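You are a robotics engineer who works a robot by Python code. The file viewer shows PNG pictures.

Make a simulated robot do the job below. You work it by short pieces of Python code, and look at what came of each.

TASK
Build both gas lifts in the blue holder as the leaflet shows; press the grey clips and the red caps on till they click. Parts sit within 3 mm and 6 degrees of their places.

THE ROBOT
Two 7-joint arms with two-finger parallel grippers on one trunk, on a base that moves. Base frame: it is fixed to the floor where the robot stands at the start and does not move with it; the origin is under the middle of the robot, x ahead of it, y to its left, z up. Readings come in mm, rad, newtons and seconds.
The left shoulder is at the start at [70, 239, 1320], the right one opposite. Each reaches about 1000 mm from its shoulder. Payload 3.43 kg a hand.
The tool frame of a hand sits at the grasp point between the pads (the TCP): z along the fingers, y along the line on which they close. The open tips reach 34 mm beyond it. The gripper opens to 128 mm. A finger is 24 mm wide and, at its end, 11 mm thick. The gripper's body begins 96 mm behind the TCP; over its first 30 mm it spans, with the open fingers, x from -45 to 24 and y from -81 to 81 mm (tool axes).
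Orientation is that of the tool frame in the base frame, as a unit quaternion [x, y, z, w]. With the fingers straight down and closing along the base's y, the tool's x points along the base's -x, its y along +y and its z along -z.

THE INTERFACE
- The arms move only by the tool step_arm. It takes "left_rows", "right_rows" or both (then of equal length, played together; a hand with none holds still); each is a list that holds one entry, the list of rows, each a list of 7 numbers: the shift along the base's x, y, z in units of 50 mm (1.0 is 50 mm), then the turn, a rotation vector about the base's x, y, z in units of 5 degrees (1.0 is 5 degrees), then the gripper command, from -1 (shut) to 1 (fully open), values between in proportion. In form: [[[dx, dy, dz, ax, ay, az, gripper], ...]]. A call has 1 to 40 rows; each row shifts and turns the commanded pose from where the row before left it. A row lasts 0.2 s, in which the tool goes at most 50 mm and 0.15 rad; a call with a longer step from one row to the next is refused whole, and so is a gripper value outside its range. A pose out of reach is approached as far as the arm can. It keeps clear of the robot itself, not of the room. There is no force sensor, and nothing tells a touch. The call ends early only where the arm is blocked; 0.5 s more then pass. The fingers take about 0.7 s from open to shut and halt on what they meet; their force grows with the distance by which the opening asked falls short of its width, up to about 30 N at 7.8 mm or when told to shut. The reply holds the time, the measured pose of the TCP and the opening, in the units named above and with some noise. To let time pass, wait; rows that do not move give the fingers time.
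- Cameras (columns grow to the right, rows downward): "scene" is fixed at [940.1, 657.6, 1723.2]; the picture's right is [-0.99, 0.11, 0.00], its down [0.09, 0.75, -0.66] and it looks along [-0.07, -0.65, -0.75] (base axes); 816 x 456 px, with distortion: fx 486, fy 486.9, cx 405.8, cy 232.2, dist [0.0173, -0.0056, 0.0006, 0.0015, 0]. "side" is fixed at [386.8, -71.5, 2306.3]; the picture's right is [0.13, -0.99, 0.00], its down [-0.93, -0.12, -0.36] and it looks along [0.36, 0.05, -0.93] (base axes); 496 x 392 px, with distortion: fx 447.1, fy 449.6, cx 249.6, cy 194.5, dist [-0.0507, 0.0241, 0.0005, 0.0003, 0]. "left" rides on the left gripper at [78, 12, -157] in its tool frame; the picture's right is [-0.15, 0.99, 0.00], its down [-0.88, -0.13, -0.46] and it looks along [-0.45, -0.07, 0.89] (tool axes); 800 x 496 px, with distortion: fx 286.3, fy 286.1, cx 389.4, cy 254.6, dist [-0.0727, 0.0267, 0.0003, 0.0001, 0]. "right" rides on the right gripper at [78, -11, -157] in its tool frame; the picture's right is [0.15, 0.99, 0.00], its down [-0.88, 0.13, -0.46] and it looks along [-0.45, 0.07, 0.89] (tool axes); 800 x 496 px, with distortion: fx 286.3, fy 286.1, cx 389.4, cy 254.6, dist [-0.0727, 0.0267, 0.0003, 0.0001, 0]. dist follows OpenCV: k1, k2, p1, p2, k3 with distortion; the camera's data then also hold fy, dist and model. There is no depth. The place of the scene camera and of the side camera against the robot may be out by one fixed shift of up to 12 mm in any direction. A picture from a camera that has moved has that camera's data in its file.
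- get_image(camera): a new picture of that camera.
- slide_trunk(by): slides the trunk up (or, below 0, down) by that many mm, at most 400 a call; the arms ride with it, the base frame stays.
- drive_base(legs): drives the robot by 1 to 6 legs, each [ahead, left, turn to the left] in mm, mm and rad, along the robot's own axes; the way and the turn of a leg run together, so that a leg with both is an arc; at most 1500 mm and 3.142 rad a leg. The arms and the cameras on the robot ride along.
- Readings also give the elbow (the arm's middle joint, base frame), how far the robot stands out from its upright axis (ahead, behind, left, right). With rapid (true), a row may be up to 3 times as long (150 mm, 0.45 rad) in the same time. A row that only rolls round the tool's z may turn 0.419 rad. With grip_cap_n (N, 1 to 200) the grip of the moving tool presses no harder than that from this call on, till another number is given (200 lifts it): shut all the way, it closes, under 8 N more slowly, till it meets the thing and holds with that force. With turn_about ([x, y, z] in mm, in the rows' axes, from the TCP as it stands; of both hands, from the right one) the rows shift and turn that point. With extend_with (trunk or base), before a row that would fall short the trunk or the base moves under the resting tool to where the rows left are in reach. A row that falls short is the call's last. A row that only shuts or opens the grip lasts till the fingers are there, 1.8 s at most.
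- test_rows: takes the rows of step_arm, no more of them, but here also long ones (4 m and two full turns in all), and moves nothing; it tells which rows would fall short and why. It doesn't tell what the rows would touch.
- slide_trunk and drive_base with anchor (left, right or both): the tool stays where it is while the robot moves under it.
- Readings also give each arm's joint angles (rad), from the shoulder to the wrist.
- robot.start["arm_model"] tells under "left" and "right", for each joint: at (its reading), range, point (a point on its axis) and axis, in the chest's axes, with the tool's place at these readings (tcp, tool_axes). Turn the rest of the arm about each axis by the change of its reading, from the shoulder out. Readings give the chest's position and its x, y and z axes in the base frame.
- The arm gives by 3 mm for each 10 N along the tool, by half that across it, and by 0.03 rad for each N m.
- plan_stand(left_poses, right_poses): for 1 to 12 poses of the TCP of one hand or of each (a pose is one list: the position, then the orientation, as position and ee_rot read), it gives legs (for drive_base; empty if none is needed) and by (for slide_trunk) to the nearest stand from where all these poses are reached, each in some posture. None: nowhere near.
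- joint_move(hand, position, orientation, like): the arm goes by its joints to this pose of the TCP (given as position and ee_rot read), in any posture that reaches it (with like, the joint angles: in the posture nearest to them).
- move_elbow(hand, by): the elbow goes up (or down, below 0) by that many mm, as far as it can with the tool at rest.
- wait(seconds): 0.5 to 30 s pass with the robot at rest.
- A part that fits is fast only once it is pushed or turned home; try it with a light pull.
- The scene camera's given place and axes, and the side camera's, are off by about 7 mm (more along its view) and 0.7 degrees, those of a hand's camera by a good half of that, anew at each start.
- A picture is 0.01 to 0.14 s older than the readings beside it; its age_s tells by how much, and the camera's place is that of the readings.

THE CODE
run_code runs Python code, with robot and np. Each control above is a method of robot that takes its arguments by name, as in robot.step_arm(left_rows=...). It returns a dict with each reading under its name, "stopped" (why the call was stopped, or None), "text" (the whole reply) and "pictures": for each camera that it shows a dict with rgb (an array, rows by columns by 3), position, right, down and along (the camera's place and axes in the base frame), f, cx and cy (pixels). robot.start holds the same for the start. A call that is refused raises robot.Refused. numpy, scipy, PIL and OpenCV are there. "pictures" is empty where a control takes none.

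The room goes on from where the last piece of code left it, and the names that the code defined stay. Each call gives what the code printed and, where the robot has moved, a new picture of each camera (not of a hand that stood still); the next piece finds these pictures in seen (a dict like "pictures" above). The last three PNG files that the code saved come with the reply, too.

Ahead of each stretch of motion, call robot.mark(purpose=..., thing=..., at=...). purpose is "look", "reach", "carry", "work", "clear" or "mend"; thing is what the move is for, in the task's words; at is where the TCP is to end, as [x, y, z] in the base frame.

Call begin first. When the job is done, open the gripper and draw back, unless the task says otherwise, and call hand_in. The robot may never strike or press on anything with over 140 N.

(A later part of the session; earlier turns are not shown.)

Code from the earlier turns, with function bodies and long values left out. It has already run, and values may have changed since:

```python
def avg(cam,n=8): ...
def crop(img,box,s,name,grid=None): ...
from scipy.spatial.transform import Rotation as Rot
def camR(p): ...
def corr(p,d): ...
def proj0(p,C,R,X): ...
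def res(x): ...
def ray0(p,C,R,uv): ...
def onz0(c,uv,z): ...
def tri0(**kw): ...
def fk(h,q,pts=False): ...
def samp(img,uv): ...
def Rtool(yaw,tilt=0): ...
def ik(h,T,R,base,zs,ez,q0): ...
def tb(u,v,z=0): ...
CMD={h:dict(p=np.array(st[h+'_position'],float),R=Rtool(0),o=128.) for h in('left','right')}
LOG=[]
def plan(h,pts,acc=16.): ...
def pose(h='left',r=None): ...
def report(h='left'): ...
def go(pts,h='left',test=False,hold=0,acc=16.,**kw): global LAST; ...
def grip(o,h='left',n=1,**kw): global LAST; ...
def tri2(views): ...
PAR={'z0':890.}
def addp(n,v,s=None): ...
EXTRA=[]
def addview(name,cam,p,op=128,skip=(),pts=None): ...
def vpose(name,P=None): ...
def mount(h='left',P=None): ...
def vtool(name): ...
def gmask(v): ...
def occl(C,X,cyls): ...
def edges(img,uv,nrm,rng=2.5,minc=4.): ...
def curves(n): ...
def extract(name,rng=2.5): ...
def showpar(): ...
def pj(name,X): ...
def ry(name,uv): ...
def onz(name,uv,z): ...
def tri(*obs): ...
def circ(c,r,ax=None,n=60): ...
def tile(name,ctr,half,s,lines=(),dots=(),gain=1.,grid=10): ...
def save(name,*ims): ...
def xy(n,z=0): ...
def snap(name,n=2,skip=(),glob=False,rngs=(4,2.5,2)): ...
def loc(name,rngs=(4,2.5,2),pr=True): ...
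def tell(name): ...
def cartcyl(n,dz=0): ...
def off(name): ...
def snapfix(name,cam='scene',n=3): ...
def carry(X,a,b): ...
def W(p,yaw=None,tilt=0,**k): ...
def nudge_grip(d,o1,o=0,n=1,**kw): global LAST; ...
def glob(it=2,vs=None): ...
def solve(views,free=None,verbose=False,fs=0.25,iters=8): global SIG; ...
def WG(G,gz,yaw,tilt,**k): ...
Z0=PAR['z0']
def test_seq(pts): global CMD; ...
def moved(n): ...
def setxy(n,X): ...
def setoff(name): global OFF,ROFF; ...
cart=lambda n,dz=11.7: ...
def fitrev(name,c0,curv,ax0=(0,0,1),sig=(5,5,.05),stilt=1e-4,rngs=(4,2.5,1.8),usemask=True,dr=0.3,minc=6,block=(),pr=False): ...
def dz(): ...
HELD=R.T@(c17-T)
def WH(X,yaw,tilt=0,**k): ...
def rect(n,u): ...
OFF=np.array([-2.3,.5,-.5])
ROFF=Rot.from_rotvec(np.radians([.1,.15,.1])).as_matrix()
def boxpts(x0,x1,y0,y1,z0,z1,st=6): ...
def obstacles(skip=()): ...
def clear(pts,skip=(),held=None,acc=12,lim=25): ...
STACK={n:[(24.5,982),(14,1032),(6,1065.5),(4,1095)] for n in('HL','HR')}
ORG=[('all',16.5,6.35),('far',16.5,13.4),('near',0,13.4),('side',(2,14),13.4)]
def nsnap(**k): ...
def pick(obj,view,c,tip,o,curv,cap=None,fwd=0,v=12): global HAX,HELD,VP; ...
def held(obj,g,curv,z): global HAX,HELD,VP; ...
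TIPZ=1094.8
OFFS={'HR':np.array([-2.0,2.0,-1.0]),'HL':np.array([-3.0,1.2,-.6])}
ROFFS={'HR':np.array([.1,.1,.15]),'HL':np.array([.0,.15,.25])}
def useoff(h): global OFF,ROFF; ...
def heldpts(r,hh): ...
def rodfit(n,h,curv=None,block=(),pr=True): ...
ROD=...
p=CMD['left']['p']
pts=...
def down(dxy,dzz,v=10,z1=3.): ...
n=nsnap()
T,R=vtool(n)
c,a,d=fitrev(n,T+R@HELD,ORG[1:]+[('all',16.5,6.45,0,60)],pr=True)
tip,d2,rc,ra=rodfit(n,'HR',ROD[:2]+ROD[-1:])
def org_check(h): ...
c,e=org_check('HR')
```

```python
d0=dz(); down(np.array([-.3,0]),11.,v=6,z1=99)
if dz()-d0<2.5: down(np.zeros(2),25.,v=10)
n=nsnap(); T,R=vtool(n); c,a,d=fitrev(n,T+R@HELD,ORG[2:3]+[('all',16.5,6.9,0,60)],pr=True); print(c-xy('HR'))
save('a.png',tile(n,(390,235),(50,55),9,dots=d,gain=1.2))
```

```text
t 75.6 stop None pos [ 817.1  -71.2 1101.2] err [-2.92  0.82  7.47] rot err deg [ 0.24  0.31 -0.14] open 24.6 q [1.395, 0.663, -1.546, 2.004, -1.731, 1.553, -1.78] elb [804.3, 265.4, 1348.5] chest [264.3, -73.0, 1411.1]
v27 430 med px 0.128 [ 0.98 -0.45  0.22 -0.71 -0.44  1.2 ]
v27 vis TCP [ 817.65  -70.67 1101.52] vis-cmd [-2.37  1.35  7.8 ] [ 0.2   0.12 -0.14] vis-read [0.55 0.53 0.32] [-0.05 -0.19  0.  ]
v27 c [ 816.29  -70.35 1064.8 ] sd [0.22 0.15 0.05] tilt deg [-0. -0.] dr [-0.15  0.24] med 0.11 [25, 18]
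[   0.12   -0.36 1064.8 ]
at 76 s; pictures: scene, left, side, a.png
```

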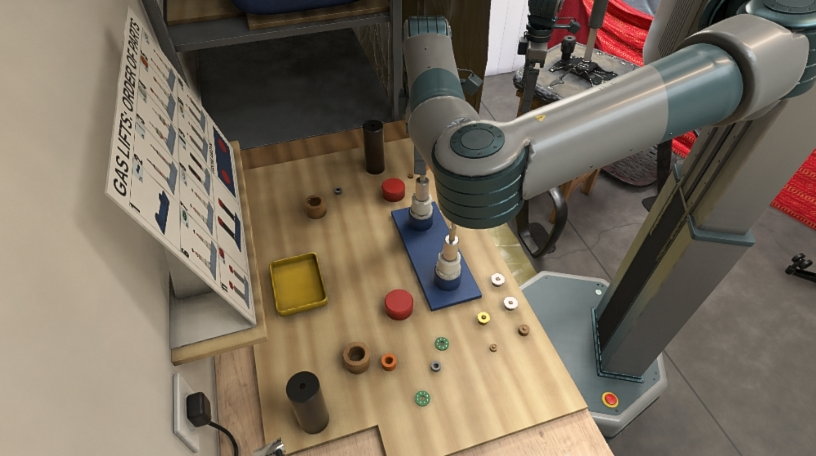

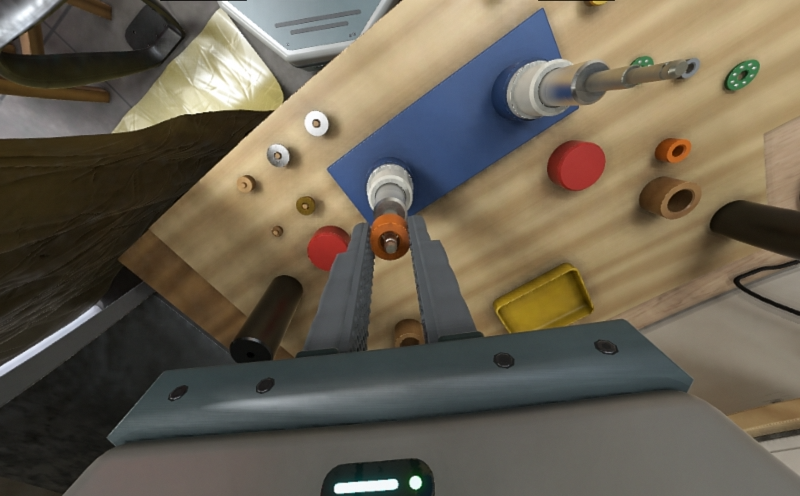

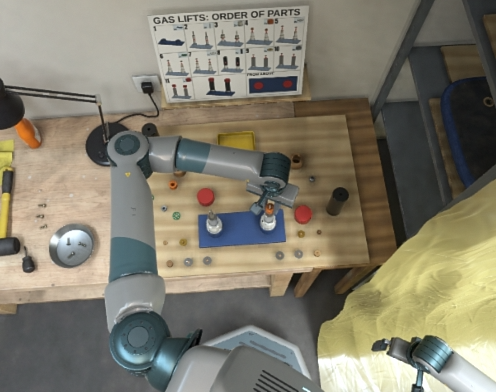

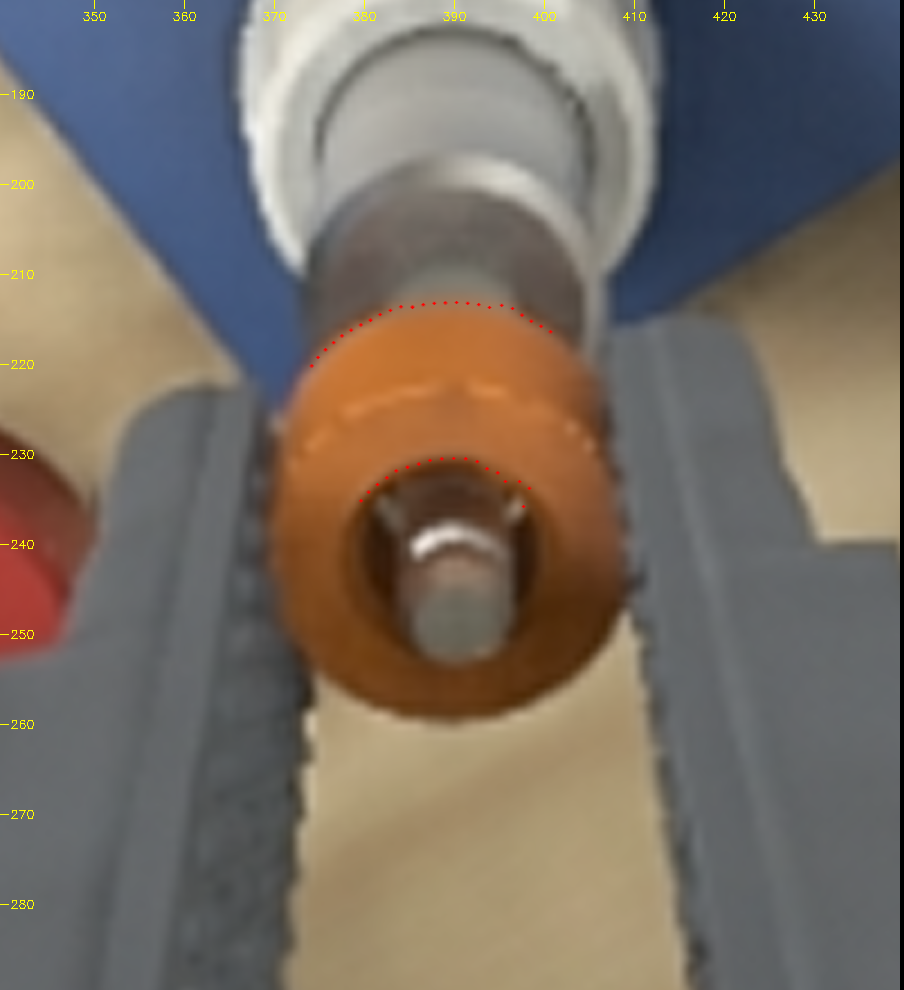

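```python
c,a,d=fitrev(n,T+R@HELD,ORG[1:]+[('all',16.5,6.9,0,60)],pr=True,block=[]); print('held now',R.T@(c-T))
tip,d2,rc,ra=rodfit(n,'HR',ROD[:2]+ROD[-1:]); e=c-rc-ra*(c[2]-901); print('tip',tip-xy('HR'),'part-axis',e)
for m in ('v21','v22','v23','v24'):
    T_,R_=vtool(m); cc=xy('oR',Z0) if m!='v24' else T_+R_@HELD
    fitrev(m,cc,[('far',16.5,13.5),('near',0,13.4),('all',15.8,6.4,0,50),('all',15.8,6.4,70,180),('all',0.7,6.4,130,180)],pr=True,dr=.5)
save('a.png',tile(n,(390,235),(30,40),14,[circ(rc+ra*(k[1]-901),k[2]) for k in ROD if k[0]!='side'],dots=np.vstack([d,d2]),gain=1.4),tile('v24',(390,235),(24,30),14,gain=1.4))
save('b.png',tile('v18',(725,65),(40,30),12,gain=1.2),tile('v3',(394,140),(22,22),16,gain=1.5))
for c_,r_ in LOG[-14:]:
    print(c_['p'],np.array(r_['left_position'])-c_['p'],r_['left_joint angles'],r_['chest position'])
```

```text
v27 c [ 816.52  -70.47 1064.8 ] sd [0.18 0.12 0.05] tilt deg [-0. -0.] dr [0.41 0.05 0.   0.46] med 0.07 [23, 24, 18]
held now [ 1.12 -0.17 36.72]
v27 c [816.11 -69.86 901.  ] sd [0.27 0.27 0.05] tilt deg [-0.03  0.07] dr [0.04 0.02 0.16] med 0.14 [20, 21, 14]
tip [  -0.15    0.38 1094.8 ] part-axis [ 0.49 -0.82 -0.  ]
v21 c [ 775.91 -357.22  889.52] sd [0.1  0.13 0.05] tilt deg [0. 0.] dr [0.1  0.05 0.73 0.09 0.12] med 0.1 [47, 37, 13, 24, 11]
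v22 c [ 776.05 -357.34  889.52] sd [0.09 0.1  0.05] tilt deg [0. 0.] dr [-0.06  0.19  0.7  -0.03  0.01] med 0.1 [55, 45, 14, 27, 13]
v23 c [ 775.86 -357.59  889.52] sd [0.13 0.15 0.05] tilt deg [-0.  0.] dr [0.28 0.13 0.75 0.13 0.12] med 0.06 [23, 25, 14, 29, 13]
v24 c [ 818.16  -69.49 1100.23] sd [0.13 0.08 0.05] tilt deg [-0.  0.] dr [0.19 0.3  0.1  0.05 0.21] med 0.05 [23, 24, 13, 29, 13]
[1146.71 -155.46  982.3 ] [-1.01 -0.74 -0.  ] [1.391, 0.297, -1.592, 1.016, -2.164, 1.164, -1.988] [267.3, -73.7, 1320.4]
[1167.82 -155.76  940.61] [-1.22  0.76 -1.91] [1.335, 0.225, -1.599, 0.815, -2.159, 1.056, -2.075] [267.5, -74.0, 1320.4]
[1167.82 -155.76  940.61] [-1.42  0.46 -2.01] [1.335, 0.225, -1.597, 0.813, -2.157, 1.054, -2.075] [267.3, -73.8, 1320.4]
[ 805.79  -68.01 1090.24] [-0.89  0.01  0.46] [1.508, 0.703, -1.581, 2.429, -2.157, 1.665, -1.415] [267.1, -73.4, 1320.8]
[ 806.69  -68.11 1066.24] [-1.89  1.11 -0.64] [1.461, 0.705, -1.614, 2.421, -2.229, 1.649, -1.415] [267.2, -73.5, 1320.8]
[806.69 -68.11 988.24] [-2.09  2.41 -0.04] [1.321, 0.702, -1.721, 2.36, -2.443, 1.574, -1.41] [265.3, -73.2, 1322.7]
[806.69 -68.11 988.24] [-2.19  2.71  0.06] [1.323, 0.702, -1.721, 2.36, -2.442, 1.574, -1.41] [265.2, -73.1, 1322.7]
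[ 778.22 -357.67  964.5 ] [-2.82  0.97 -0.6 ] [1.246, -0.033, -1.684, 1.297, -1.862, 1.386, -2.105] [267.3, -73.4, 1410.2]
[ 776.36 -360.32  927.12] [-1.56  1.62 -0.12] [1.197, -0.061, -1.714, 1.215, -1.888, 1.335, -2.142] [267.2, -73.5, 1410.2]
[ 776.36 -360.32  927.12] [-1.46  1.62 -0.22] [1.197, -0.063, -1.714, 1.211, -1.888, 1.335, -2.143] [267.2, -73.3, 1410.2]
[ 819.34  -72.35 1137.73] [-0.94  1.45  0.57] [1.452, 0.67, -1.518, 2.023, -1.665, 1.59, -1.772] [266.6, -73.2, 1410.5]
[ 817.32  -71.72 1109.73] [-4.22  1.82  0.27] [1.408, 0.672, -1.539, 2.03, -1.716, 1.564, -1.763] [266.8, -73.3, 1410.5]
[ 820.32  -72.02 1104.73] [-3.12  1.32  0.67] [1.401, 0.67, -1.543, 2.014, -1.723, 1.557, -1.775] [266.8, -73.3, 1410.5]
[ 820.02  -72.02 1093.73] [-2.92  0.82  7.47] [1.395, 0.663, -1.546, 2.004, -1.731, 1.553, -1.78] [264.3, -73.0, 1411.1]
at 76 s; pictures: a.png, b.png
```

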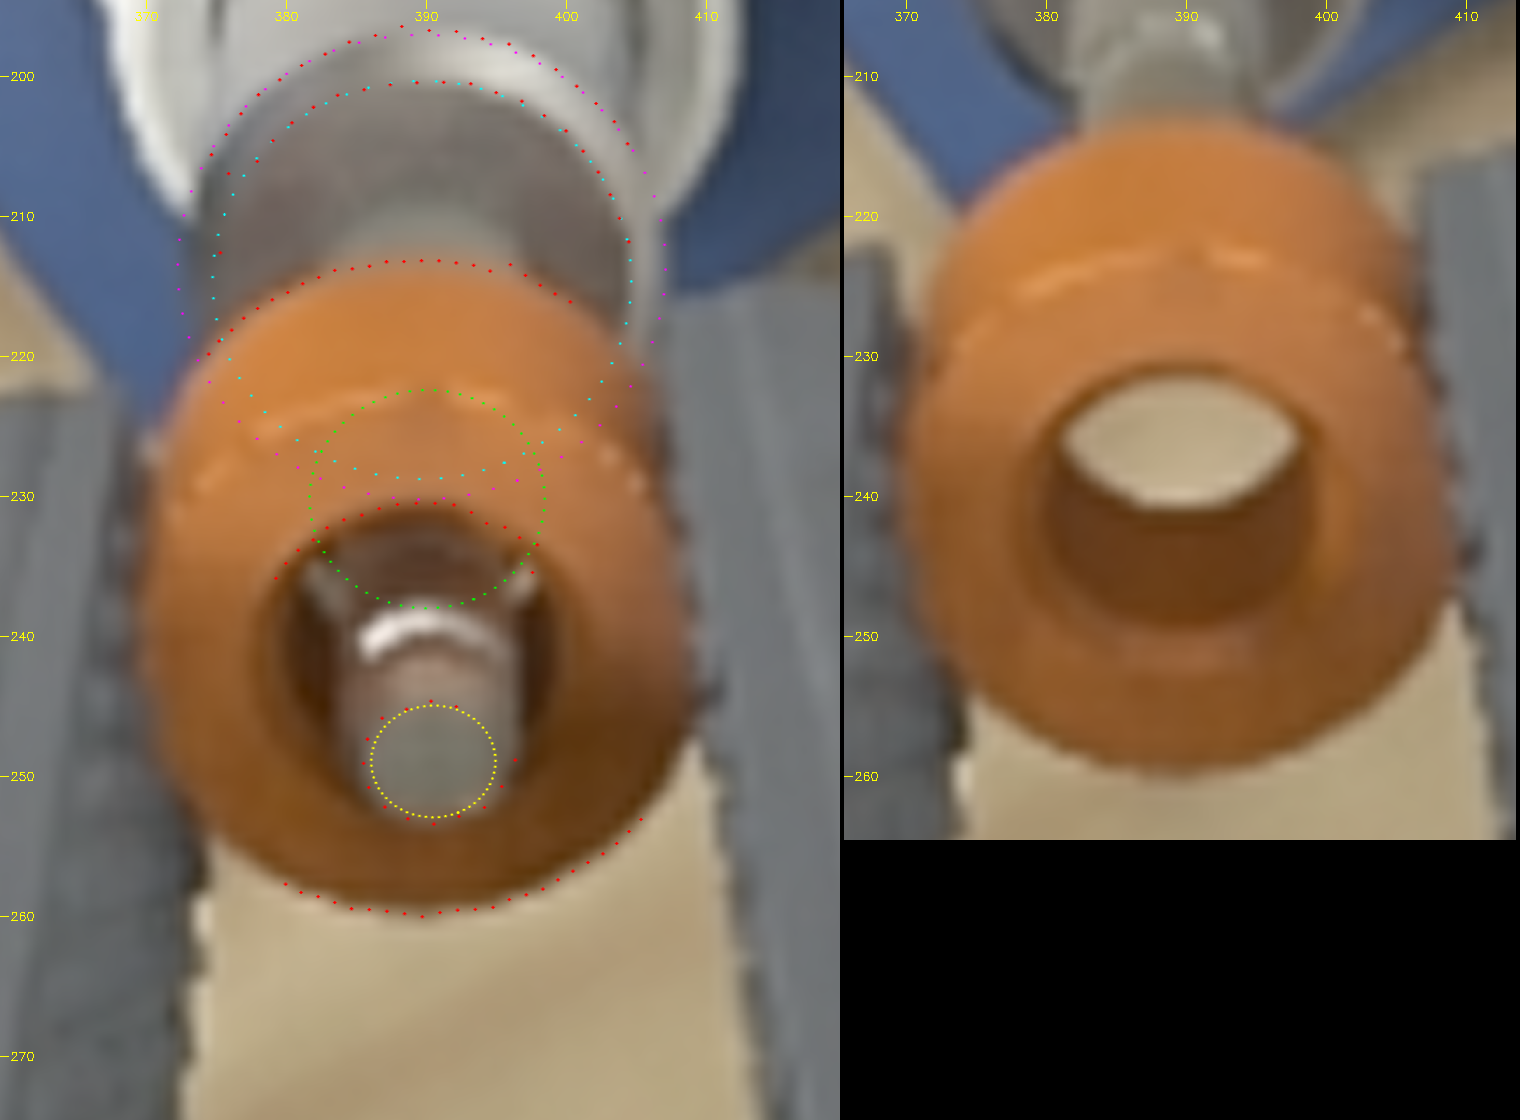

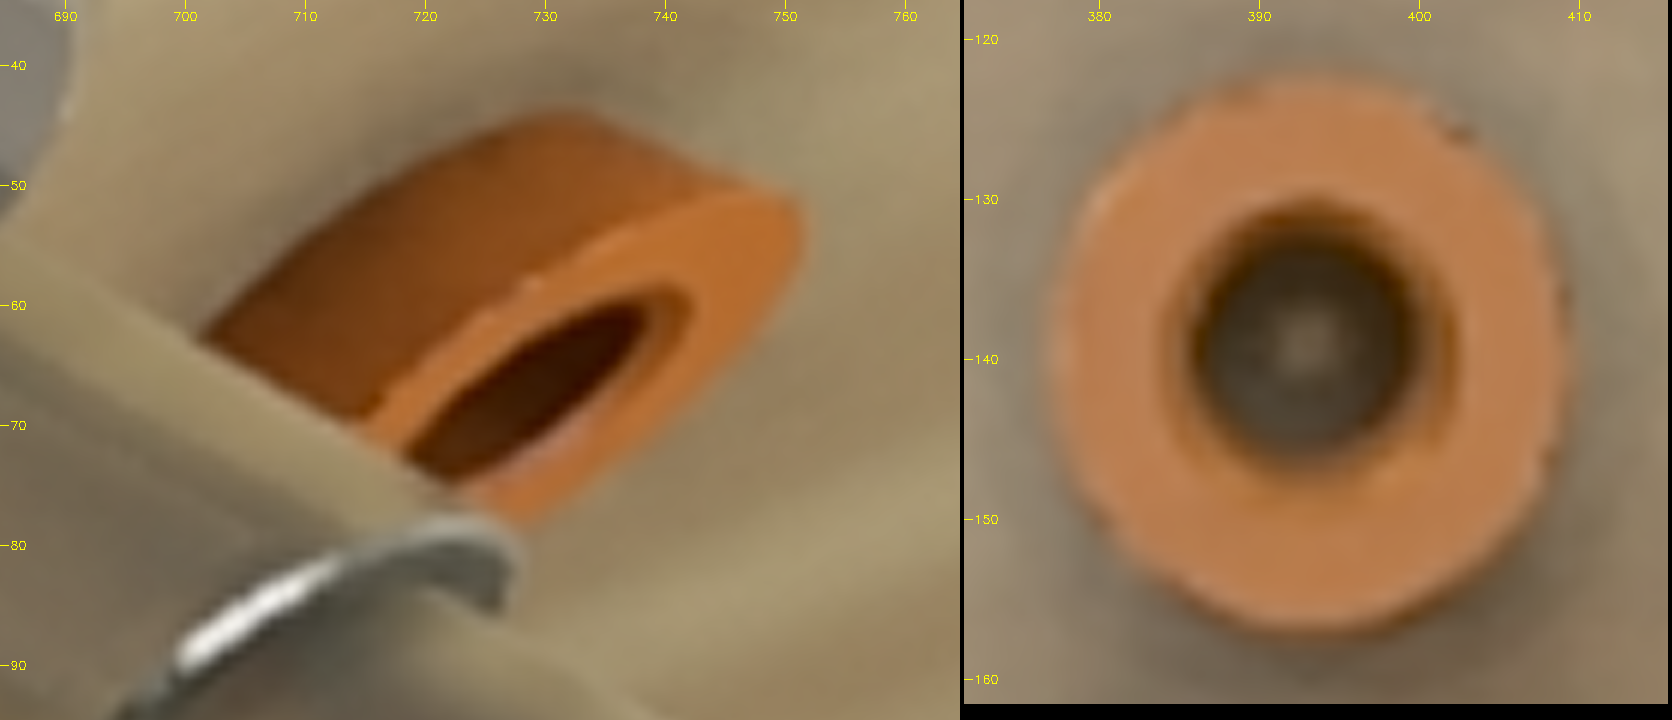

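```python
robot.mark(purpose='mend',thing='orange bumper caught on the step of the right rod',at=[817,-69,1103])
p=CMD['left']['p']; go([dict(p=p+[-.4,0,9.5],v=6)],acc=7)
ORG2=[('far',16.5,13.75),('near',0,13.6),('all',16.5,7.3,0,50)]
def org_check(h):
    n=nsnap(); T,R=vtool(n); c,a,d=fitrev(n,T+R@HELD,ORG2,dr=.1); print('held now',R.T@(c-T),'part-socket',c-xy(h))
    tip,d2,rc,ra=rodfit(n,h,ROD[:2]+ROD[-1:],pr=False); e=c-rc-ra*(c[2]-901); print('tip',tip-xy(h),'part-axis',e)
    save('a.png',tile(n,(390,230),(50,50),10,[circ(rc+ra*(k[1]-901),k[2]) for k in ROD if k[0]!='side'],dots=np.vstack([d,d2]),gain=1.2)); return c,e
c,e=org_check('HR')
```

```text
t 76.5 stop None pos [ 817.4  -71.2 1103.2] err [-2.22  0.82 -0.03] rot err deg [ 0.13  0.33 -0.14] open 24.6 q [1.396, 0.668, -1.545, 2.014, -1.73, 1.555, -1.775] elb [802.3, 268.7, 1351.6] chest [265.6, -73.1, 1410.5]
v28 432 med px 0.130 [ 1.45 -0.6   0.79 -1.87  0.3   0.79]
v28 vis TCP [ 817.19  -69.77 1102.67] vis-cmd [-2.43  2.24 -0.56] [ 0.13  0.13 -0.14] vis-read [-0.21  1.43 -0.53] [-0.  -0.2  0. ]
held now [ 1.06 -0.11 36.73] part-socket [  -0.04    0.42 1065.94]
tip [   0.02    1.21 1094.8 ] part-axis [-0.05 -0.63  0.  ]
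at 77 s; pictures: scene, side, a.png
```

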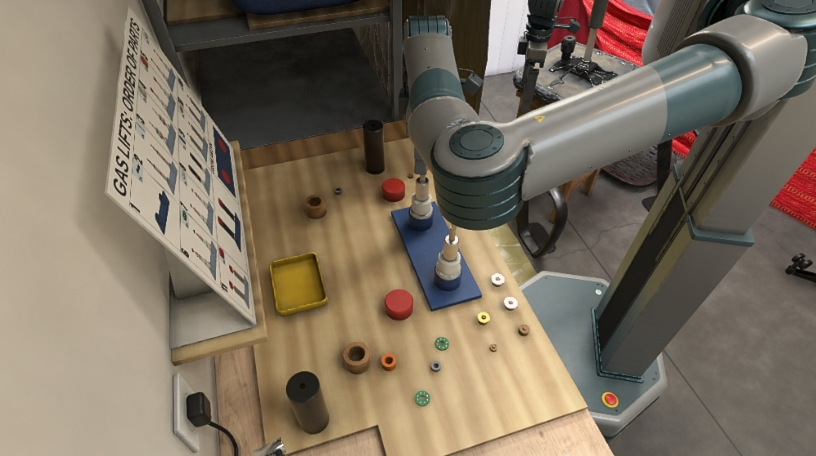

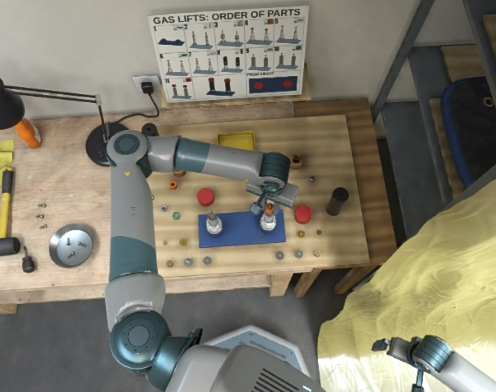

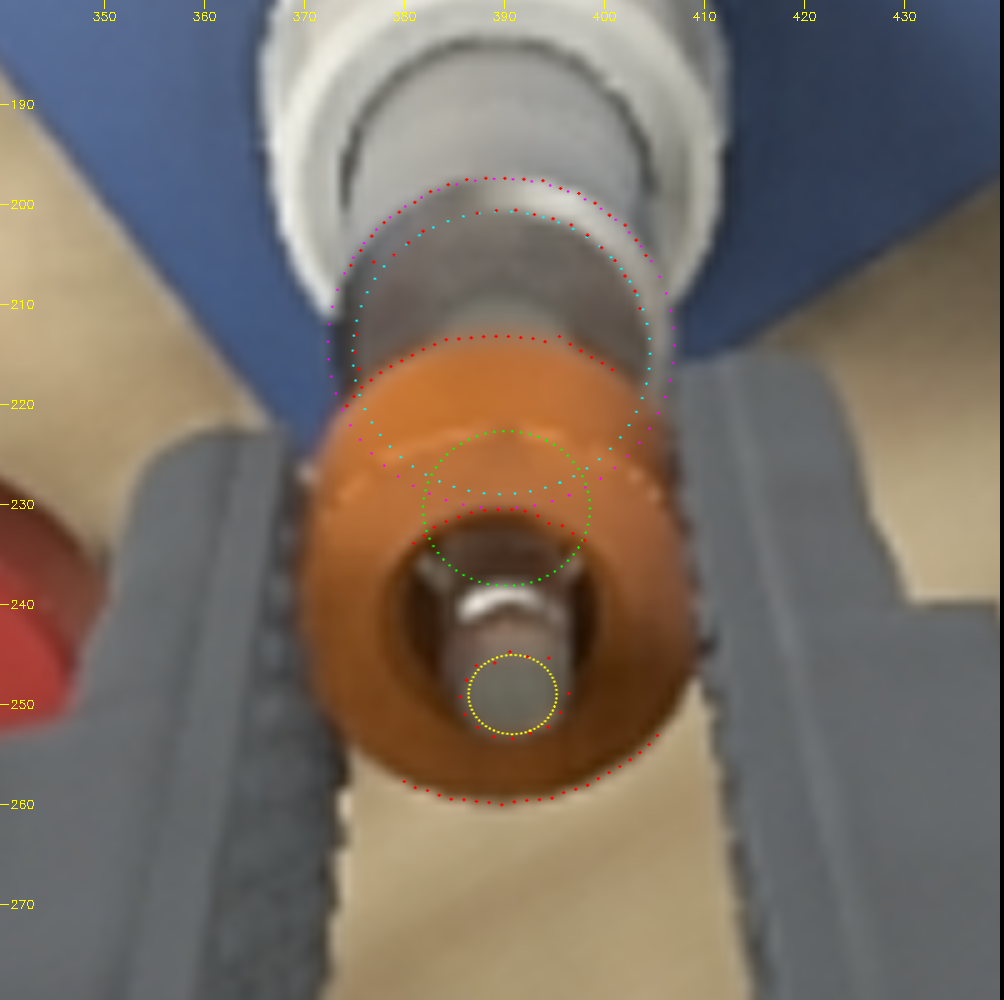

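```python
p=CMD['left']['p']; go([dict(p=p+[0,.75,0],v=2,r=.1),dict(p=p+[0,.85,-4.5],v=2.5)],acc=5)
c,e=org_check('HR')
```

```text
t 77.5 stop None pos [ 817.5  -71.1 1099.1] err [-2.12  0.07  0.37] rot err deg [ 0.15  0.44 -0.14] open 24.6 q [1.391, 0.67, -1.546, 2.012, -1.735, 1.55, -1.778] elb [800.3, 272.6, 1349.6] chest [266.5, -73.6, 1411.8]
v29 429 med px 0.119 [ 0.85  0.38  0.09 -2.23  0.49  0.09]
v29 vis TCP [ 818.01  -68.89 1098.9 ] vis-cmd [-1.61  2.28  0.17] [ 0.14  0.23 -0.11] vis-read [ 0.51  2.21 -0.2 ] [-0.   -0.21  0.03]
held now [ 1.06 -0.1  36.73] part-socket [   0.72    1.32 1062.18]
tip [   0.39    1.23 1094.8 ] part-axis [0.4  0.27 0.  ]
at 77 s; pictures: scene, left, side, a.png
```

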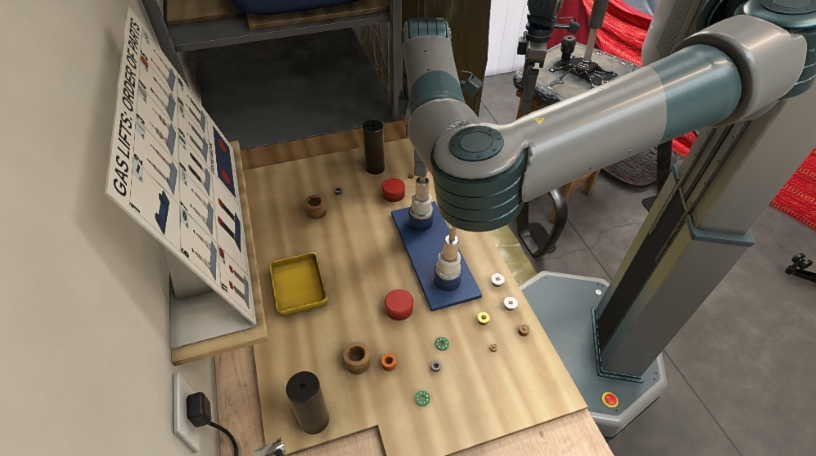

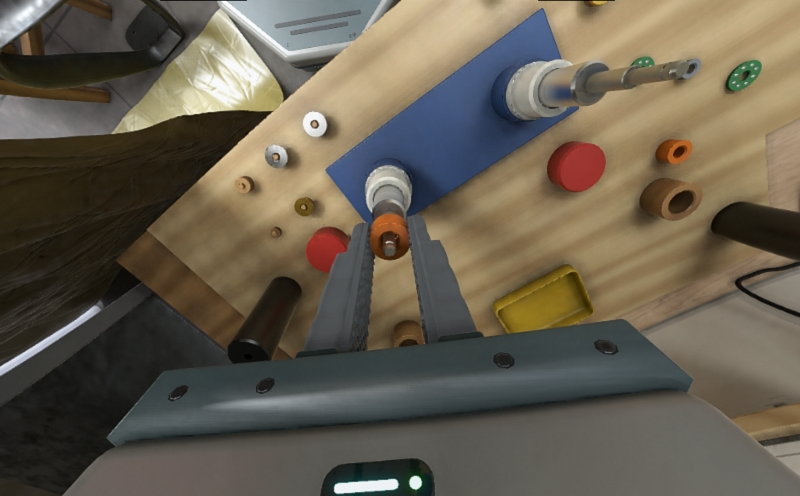

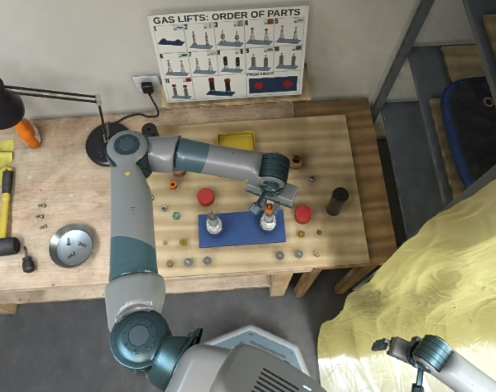

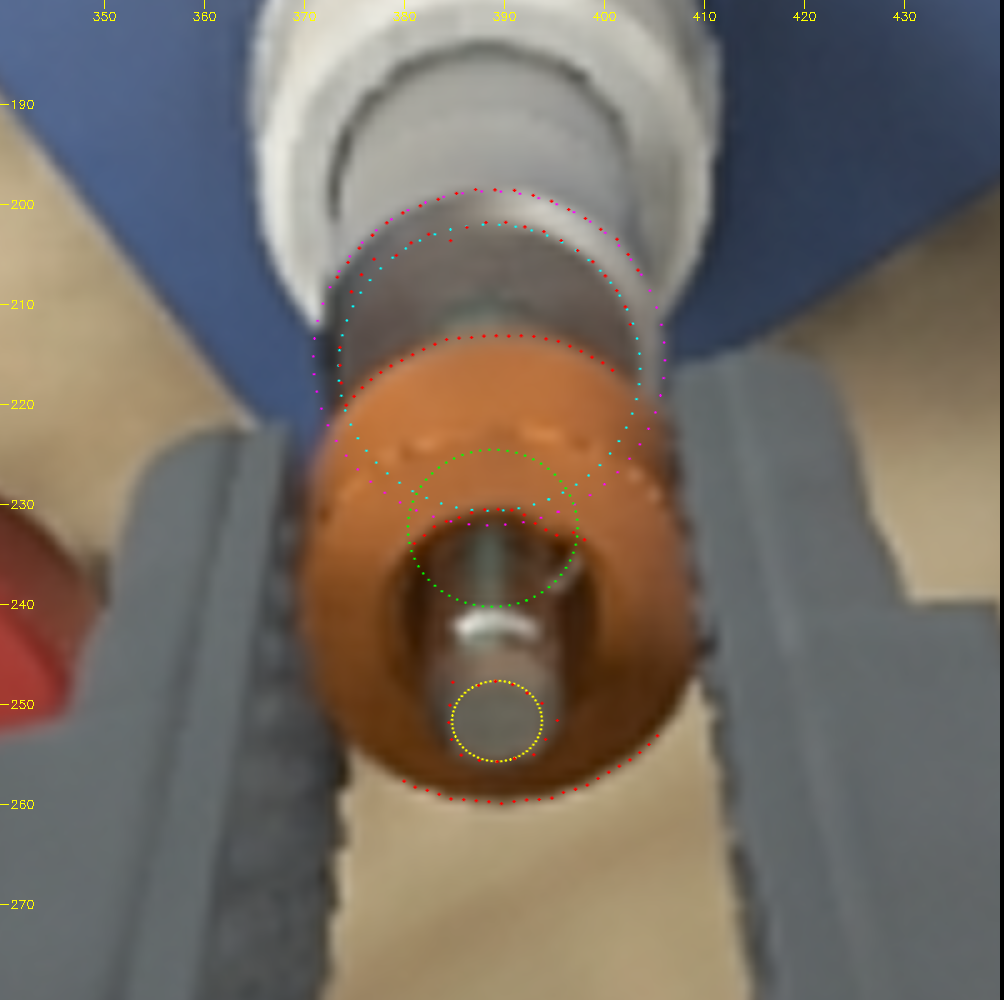

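```python
robot.mark(purpose='carry',thing='orange bumper onto the right rod',at=[817,-69,1069])
d0=dz(); down(np.array([-.3,0]),30.,v=10,z1=99); assert dz()-d0<3
robot.mark(purpose='clear',thing='orange bumper on the right rod',at=[870,-84,1085])
grip(46); STACK['HR']=[(24.5,982),(14,1048.5),(6,1065.5),(4,1095)]
robot.mark(purpose='reach',thing='orange bumper for the left lift',at=[919,263,927])
p=CMD['left']['p']; OFF=np.array([-2.3,1.,-.3])
pts=[dict(p=p+[68,-16,22],v=28,r=30),W(xy('oL',1030)+[0,-40,0],0,r=50,o=50),W(xy('oL',995),r=14,v=28),W(xy('oL',964),v=18)]
clear(pts); go(pts,acc=12)
EXTRA[:]=cartcyl('HL',12)+cartcyl('HR',12)+[(PAR[k+'_x'],PAR[k+'_y'],26,937,983) for k in('HL','HR')]
n=nsnap(); c,a,d=fitrev(n,xy('oL',Z0),ORG,pr=True); T,R=vtool(n); print(c-T)
snapfix('c30')
save('a.png',tile(n,(390,215),(70,55),7,dots=d),tile('c30',xy('HR',1040),(20,35),11,[circ(xy('HR',z),13.5) for z in(1031.7,1048.2)]))
```

```text
t 78.8 stop None pos [ 816.9  -70.2 1068.6] err [-2.42  0.97 -0.13] rot err deg [ 0.02  0.34 -0.14] open 24.6 q [1.342, 0.667, -1.571, 1.997, -1.792, 1.515, -1.785] elb [798.2, 272.6, 1331.5] chest [266.3, -73.6, 1411.8]
t 79.3 stop None pos [ 816.5  -69.2 1066.8] err [-2.82  1.97 -1.93] rot err deg [ 0.13  0.33 -0.14] open 45.6 q [1.342, 0.667, -1.571, 1.997, -1.794, 1.515, -1.784] elb [798.2, 272.6, 1331.5] chest [266.6, -73.5, 1411.7]
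16 rows; clearances {('fing', 'HR1'): (8.5, 1), ('fing', 'HR2'): (16.5, 1), ('fing', 'HR3'): (18.5, 1)}
t 83.6 stop None pos [918.7 265.  965.4] err [-3.01  3.01  1.1 ] rot err deg [-0.01  0.21  0.04] open 49.8 q [1.133, 1.192, -1.557, 1.642, -1.77, 1.19, -2.368] elb [673.2, 460.4, 1331.3] chest [266.7, -71.6, 1413.2]
v30 380 med px 0.163 [-1.21 -0.2  -0.32  1.13  0.96  1.91]
v30 vis TCP [918.25 265.18 965.3 ] vis-cmd [-3.45  3.19  1.  ] [ 0.05  0.11 -0.02] vis-read [-0.45  0.18 -0.1 ] [ 0.07 -0.1  -0.06]
v30 c [919.32 263.01 889.52] sd [0.11 0.07 0.05] tilt deg [-0.  0.] dr [ 0.04  0.22 -0.06 -0.01] med 0.12 [40, 47, 38, 7]
[  1.07  -2.17 -75.78]
at 84 s; pictures: scene, left, side, a.png
```

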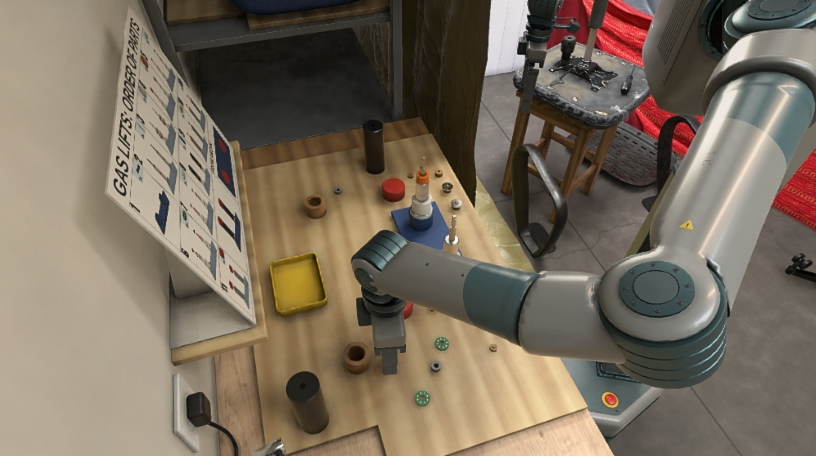

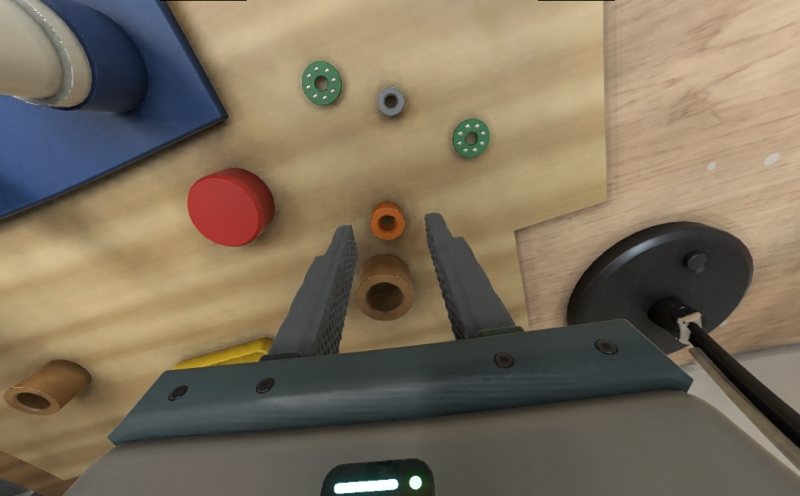

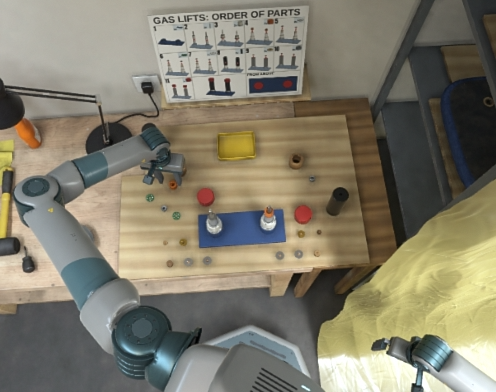

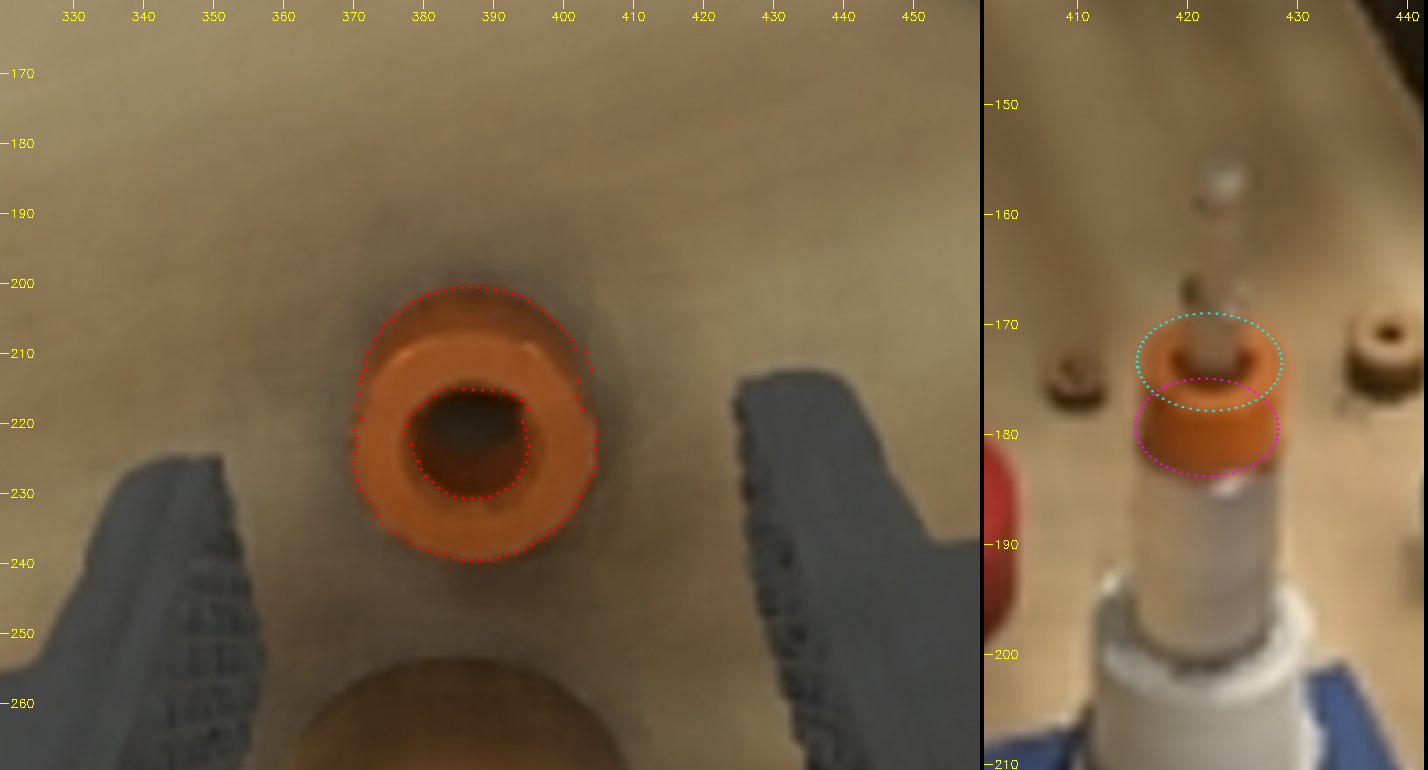

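```python
pick('oL',n,c,3.5,40,ORG)
robot.mark(purpose='carry',thing='orange bumper onto the left rod',at=[784,97,1069])
p=CMD['left']['p']; useoff('HL')
pts=[dict(p=p+[0,0,65],v=25,r=35),WH(xy('HL',1130)+[20,60,0],0,r=40),WH(xy('HL',1128)+[-5,7,0],0,v=24,r=14),WH(xy('HL',1100),v=14,yaw=0)]
clear(pts,held=heldpts(13.5,16.5)); go(pts,acc=12)
n=nsnap(); T,R=vtool(n); c,a,d=fitrev(n,T+R@HELD,ORG2,dr=.1,pr=True); print('held now',R.T@(c-T),'part-socket',c-xy('HL'))
tip,d2,rc,ra=rodfit(n,'HL',ROD[:3],block=[(c[0],c[1],14.5,c[2],c[2]+17)]); print('tip',tip-xy('HL'),'part-tip',c-tip)
save('b.png',tile(n,(390,220),(50,55),10,[circ(rc+ra*(k[1]-901),k[2]) for k in ROD if k[0]!='side'],dots=np.vstack([d,d2]),gain=1.2))
```

```text
t 85.0 stop None pos [921.3 261.9 926.8] err [-1.48  2.08  0.78] rot err deg [-0.01  0.33 -0.08] open 40.0 q [1.11, 1.145, -1.613, 1.574, -1.775, 1.114, -2.377] elb [682.9, 447.5, 1318.5] chest [266.6, -71.3, 1410.4]
v31 377 med px 0.202 [-0.91  1.03  0.02 -1.21  1.59  0.65]
v31 vis TCP [920.9  261.93 926.35] vis-cmd [-1.88  2.11  0.32] [ 0.07  0.19 -0.02] vis-read [-0.4   0.03 -0.45] [ 0.08 -0.14  0.06]
part in tool before closing [ 1.5   1.12 36.83]
t 85.6 stop None pos [920.9 261.7 926.6] err [-1.88  1.88  0.58] rot err deg [-0.13 -0.01  0.04] open 25.8 q [1.108, 1.15, -1.613, 1.581, -1.784, 1.105, -2.37] elb [678.6, 450.3, 1318.9] chest [266.4, -71.3, 1410.4]
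v32 277 med px 0.217 [-0.21 -1.29 -0.06 -1.04  0.31  0.53]
v32 vis TCP [920.48 261.72 926.09] vis-cmd [-2.29  1.9   0.07] [ 0.01 -0.28 -0.07] vis-read [-0.42  0.02 -0.51] [ 0.14 -0.26 -0.11]
v32 c [919.67 261.54 889.52] sd [0.11 0.11 0.05] tilt deg [-0. -0.] dr [ 0.29  0.76 -0.18  0.  ] med 0.14 [49, 26, 27]
HELD [ 1.05 -0.12 36.57]
15 rows; clearances {('fing', 'shL'): (21.3, 1), ('held', 'shL'): (21.3, 0), ('held', 'HL3'): (10.7, 15), ('fing', 'HL3'): (11.6, 15)}
t 89.1 stop None pos [ 785.9   97.5 1139.1] err [-1.32  1.87  1.93] rot err deg [-0.11  0.15  0.25] open 25.8 q [1.401, 1.107, -1.484, 2.279, -1.674, 1.571, -1.686] elb [712.2, 431.1, 1380.0] chest [266.3, -72.2, 1413.6]
v33 473 med px 0.136 [ 0.79 -0.36  0.05  1.29 -0.2  -1.06]
v33 vis TCP [ 785.89   98.57 1138.73] vis-cmd [-1.33  2.93  1.57] [0.01 0.12 0.17] vis-read [-0.01  1.07 -0.37] [ 0.13 -0.03 -0.08]
v33 c [ 785.39   98.45 1102.17] sd [0.1  0.12 0.05] tilt deg [ 0. -0.] dr [ 0.03  0.09 -0.06] med 0.11 [26, 26, 14]
held now [ 0.52 -0.13 36.56] part-socket [   2.23    1.73 1102.17]
v33 c [783.2   96.71 901.  ] sd [0.29 0.29 0.05] tilt deg [ 0.26 -0.05] dr [-0.02 -0.04  0.01] med 0.08 [17, 20, 6]
tip [   0.93   -0.17 1094.8 ] part-tip [1.3  1.9  7.37]
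at 89 s; pictures: scene, left, side, a.png, b.png
```

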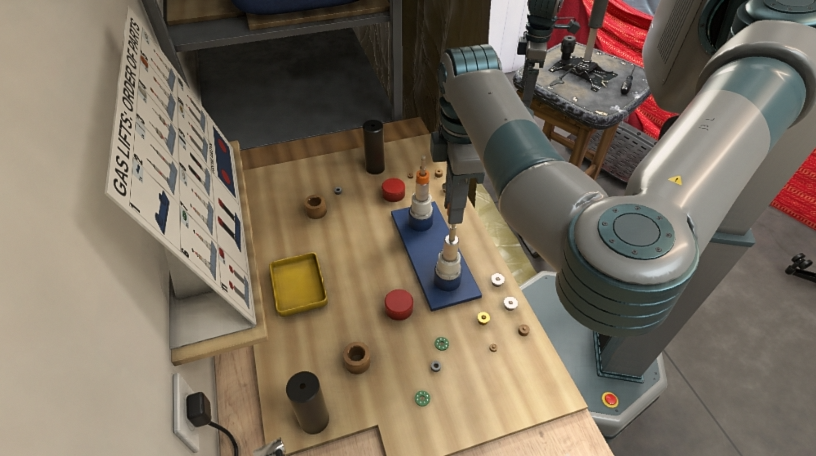

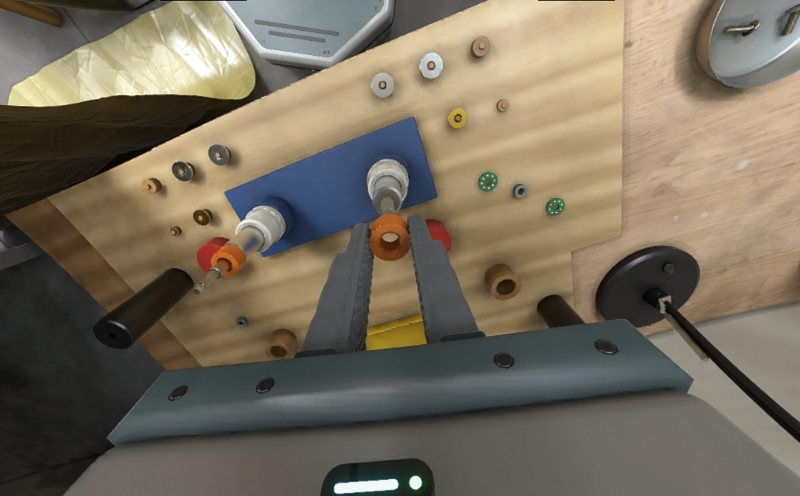

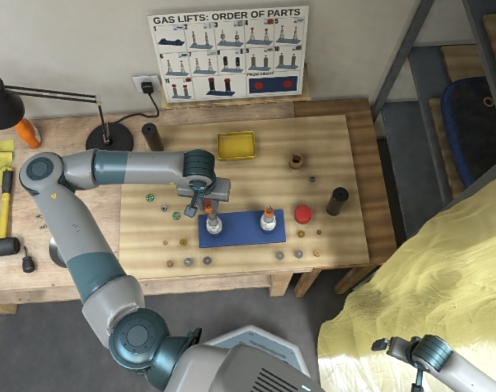

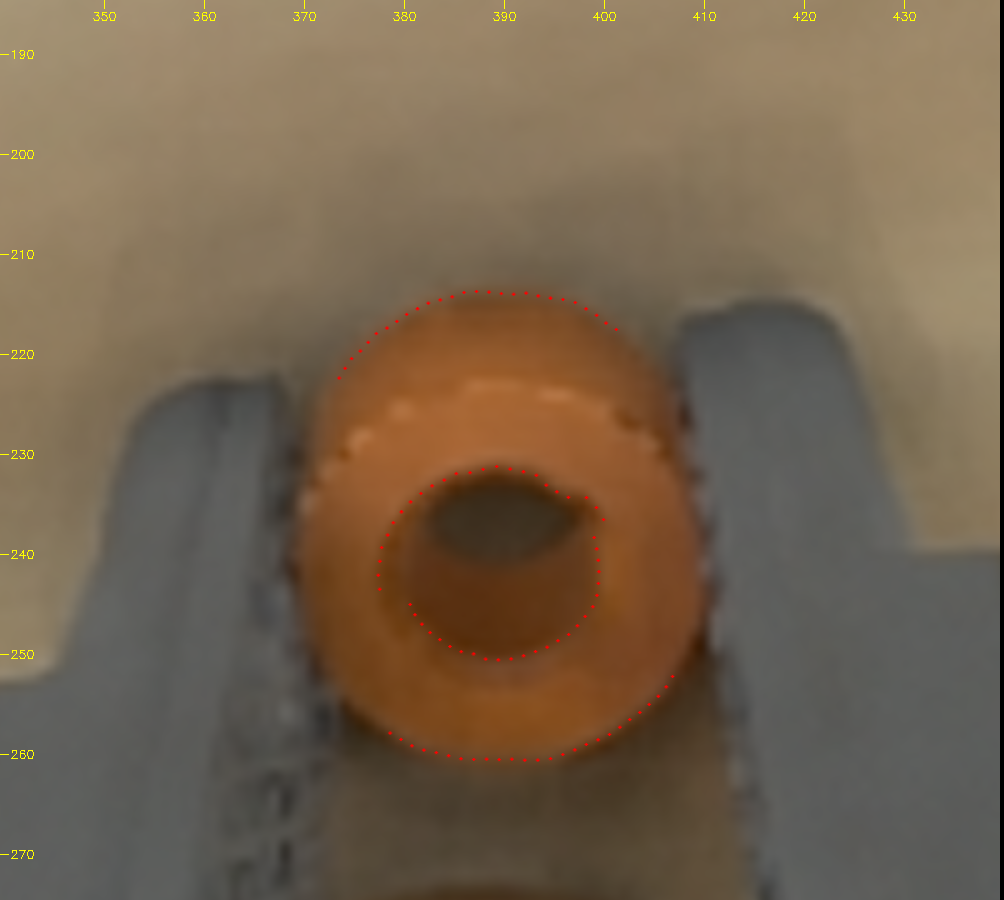

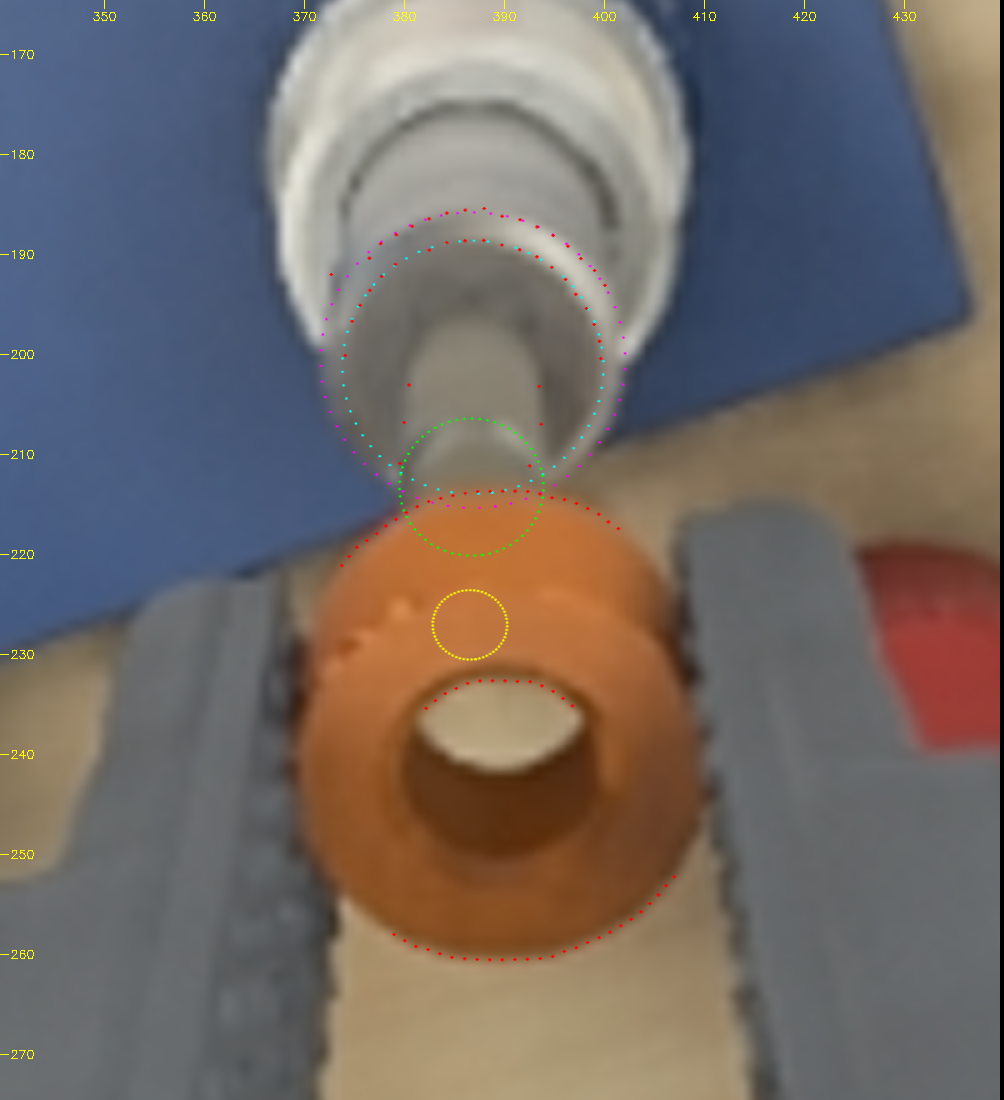

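```python
ORG2=[('far',16.5,13.75),('near',0,13.6)]
down(np.array([-.9,-1.7]),33.5,z1=6)
c,e=org_check('HL')
```

```text
t 90.8 stop None pos [ 785.4   94.2 1104.3] err [-0.92  0.27  0.63] rot err deg [-0.11  0.04  0.25] open 25.8 q [1.335, 1.091, -1.511, 2.264, -1.754, 1.524, -1.682] elb [712.9, 429.3, 1362.7] chest [266.4, -72.3, 1413.6]
v34 482 med px 0.146 [-0.06  1.05  0.27  1.41  1.29 -1.1 ]
v34 vis TCP [ 786.07   95.33 1103.65] vis-cmd [-0.25  1.4  -0.01] [0.04 0.06 0.15] vis-read [ 0.67  1.13 -0.65] [ 0.15  0.03 -0.1 ]
held now [ 0.57 -0.15 36.57] part-socket [   2.39   -1.51 1067.09]
tip [   0.78    0.01 1094.8 ] part-axis [ 1.71 -1.51  0.  ]
at 91 s; pictures: scene, left, side, a.png
```

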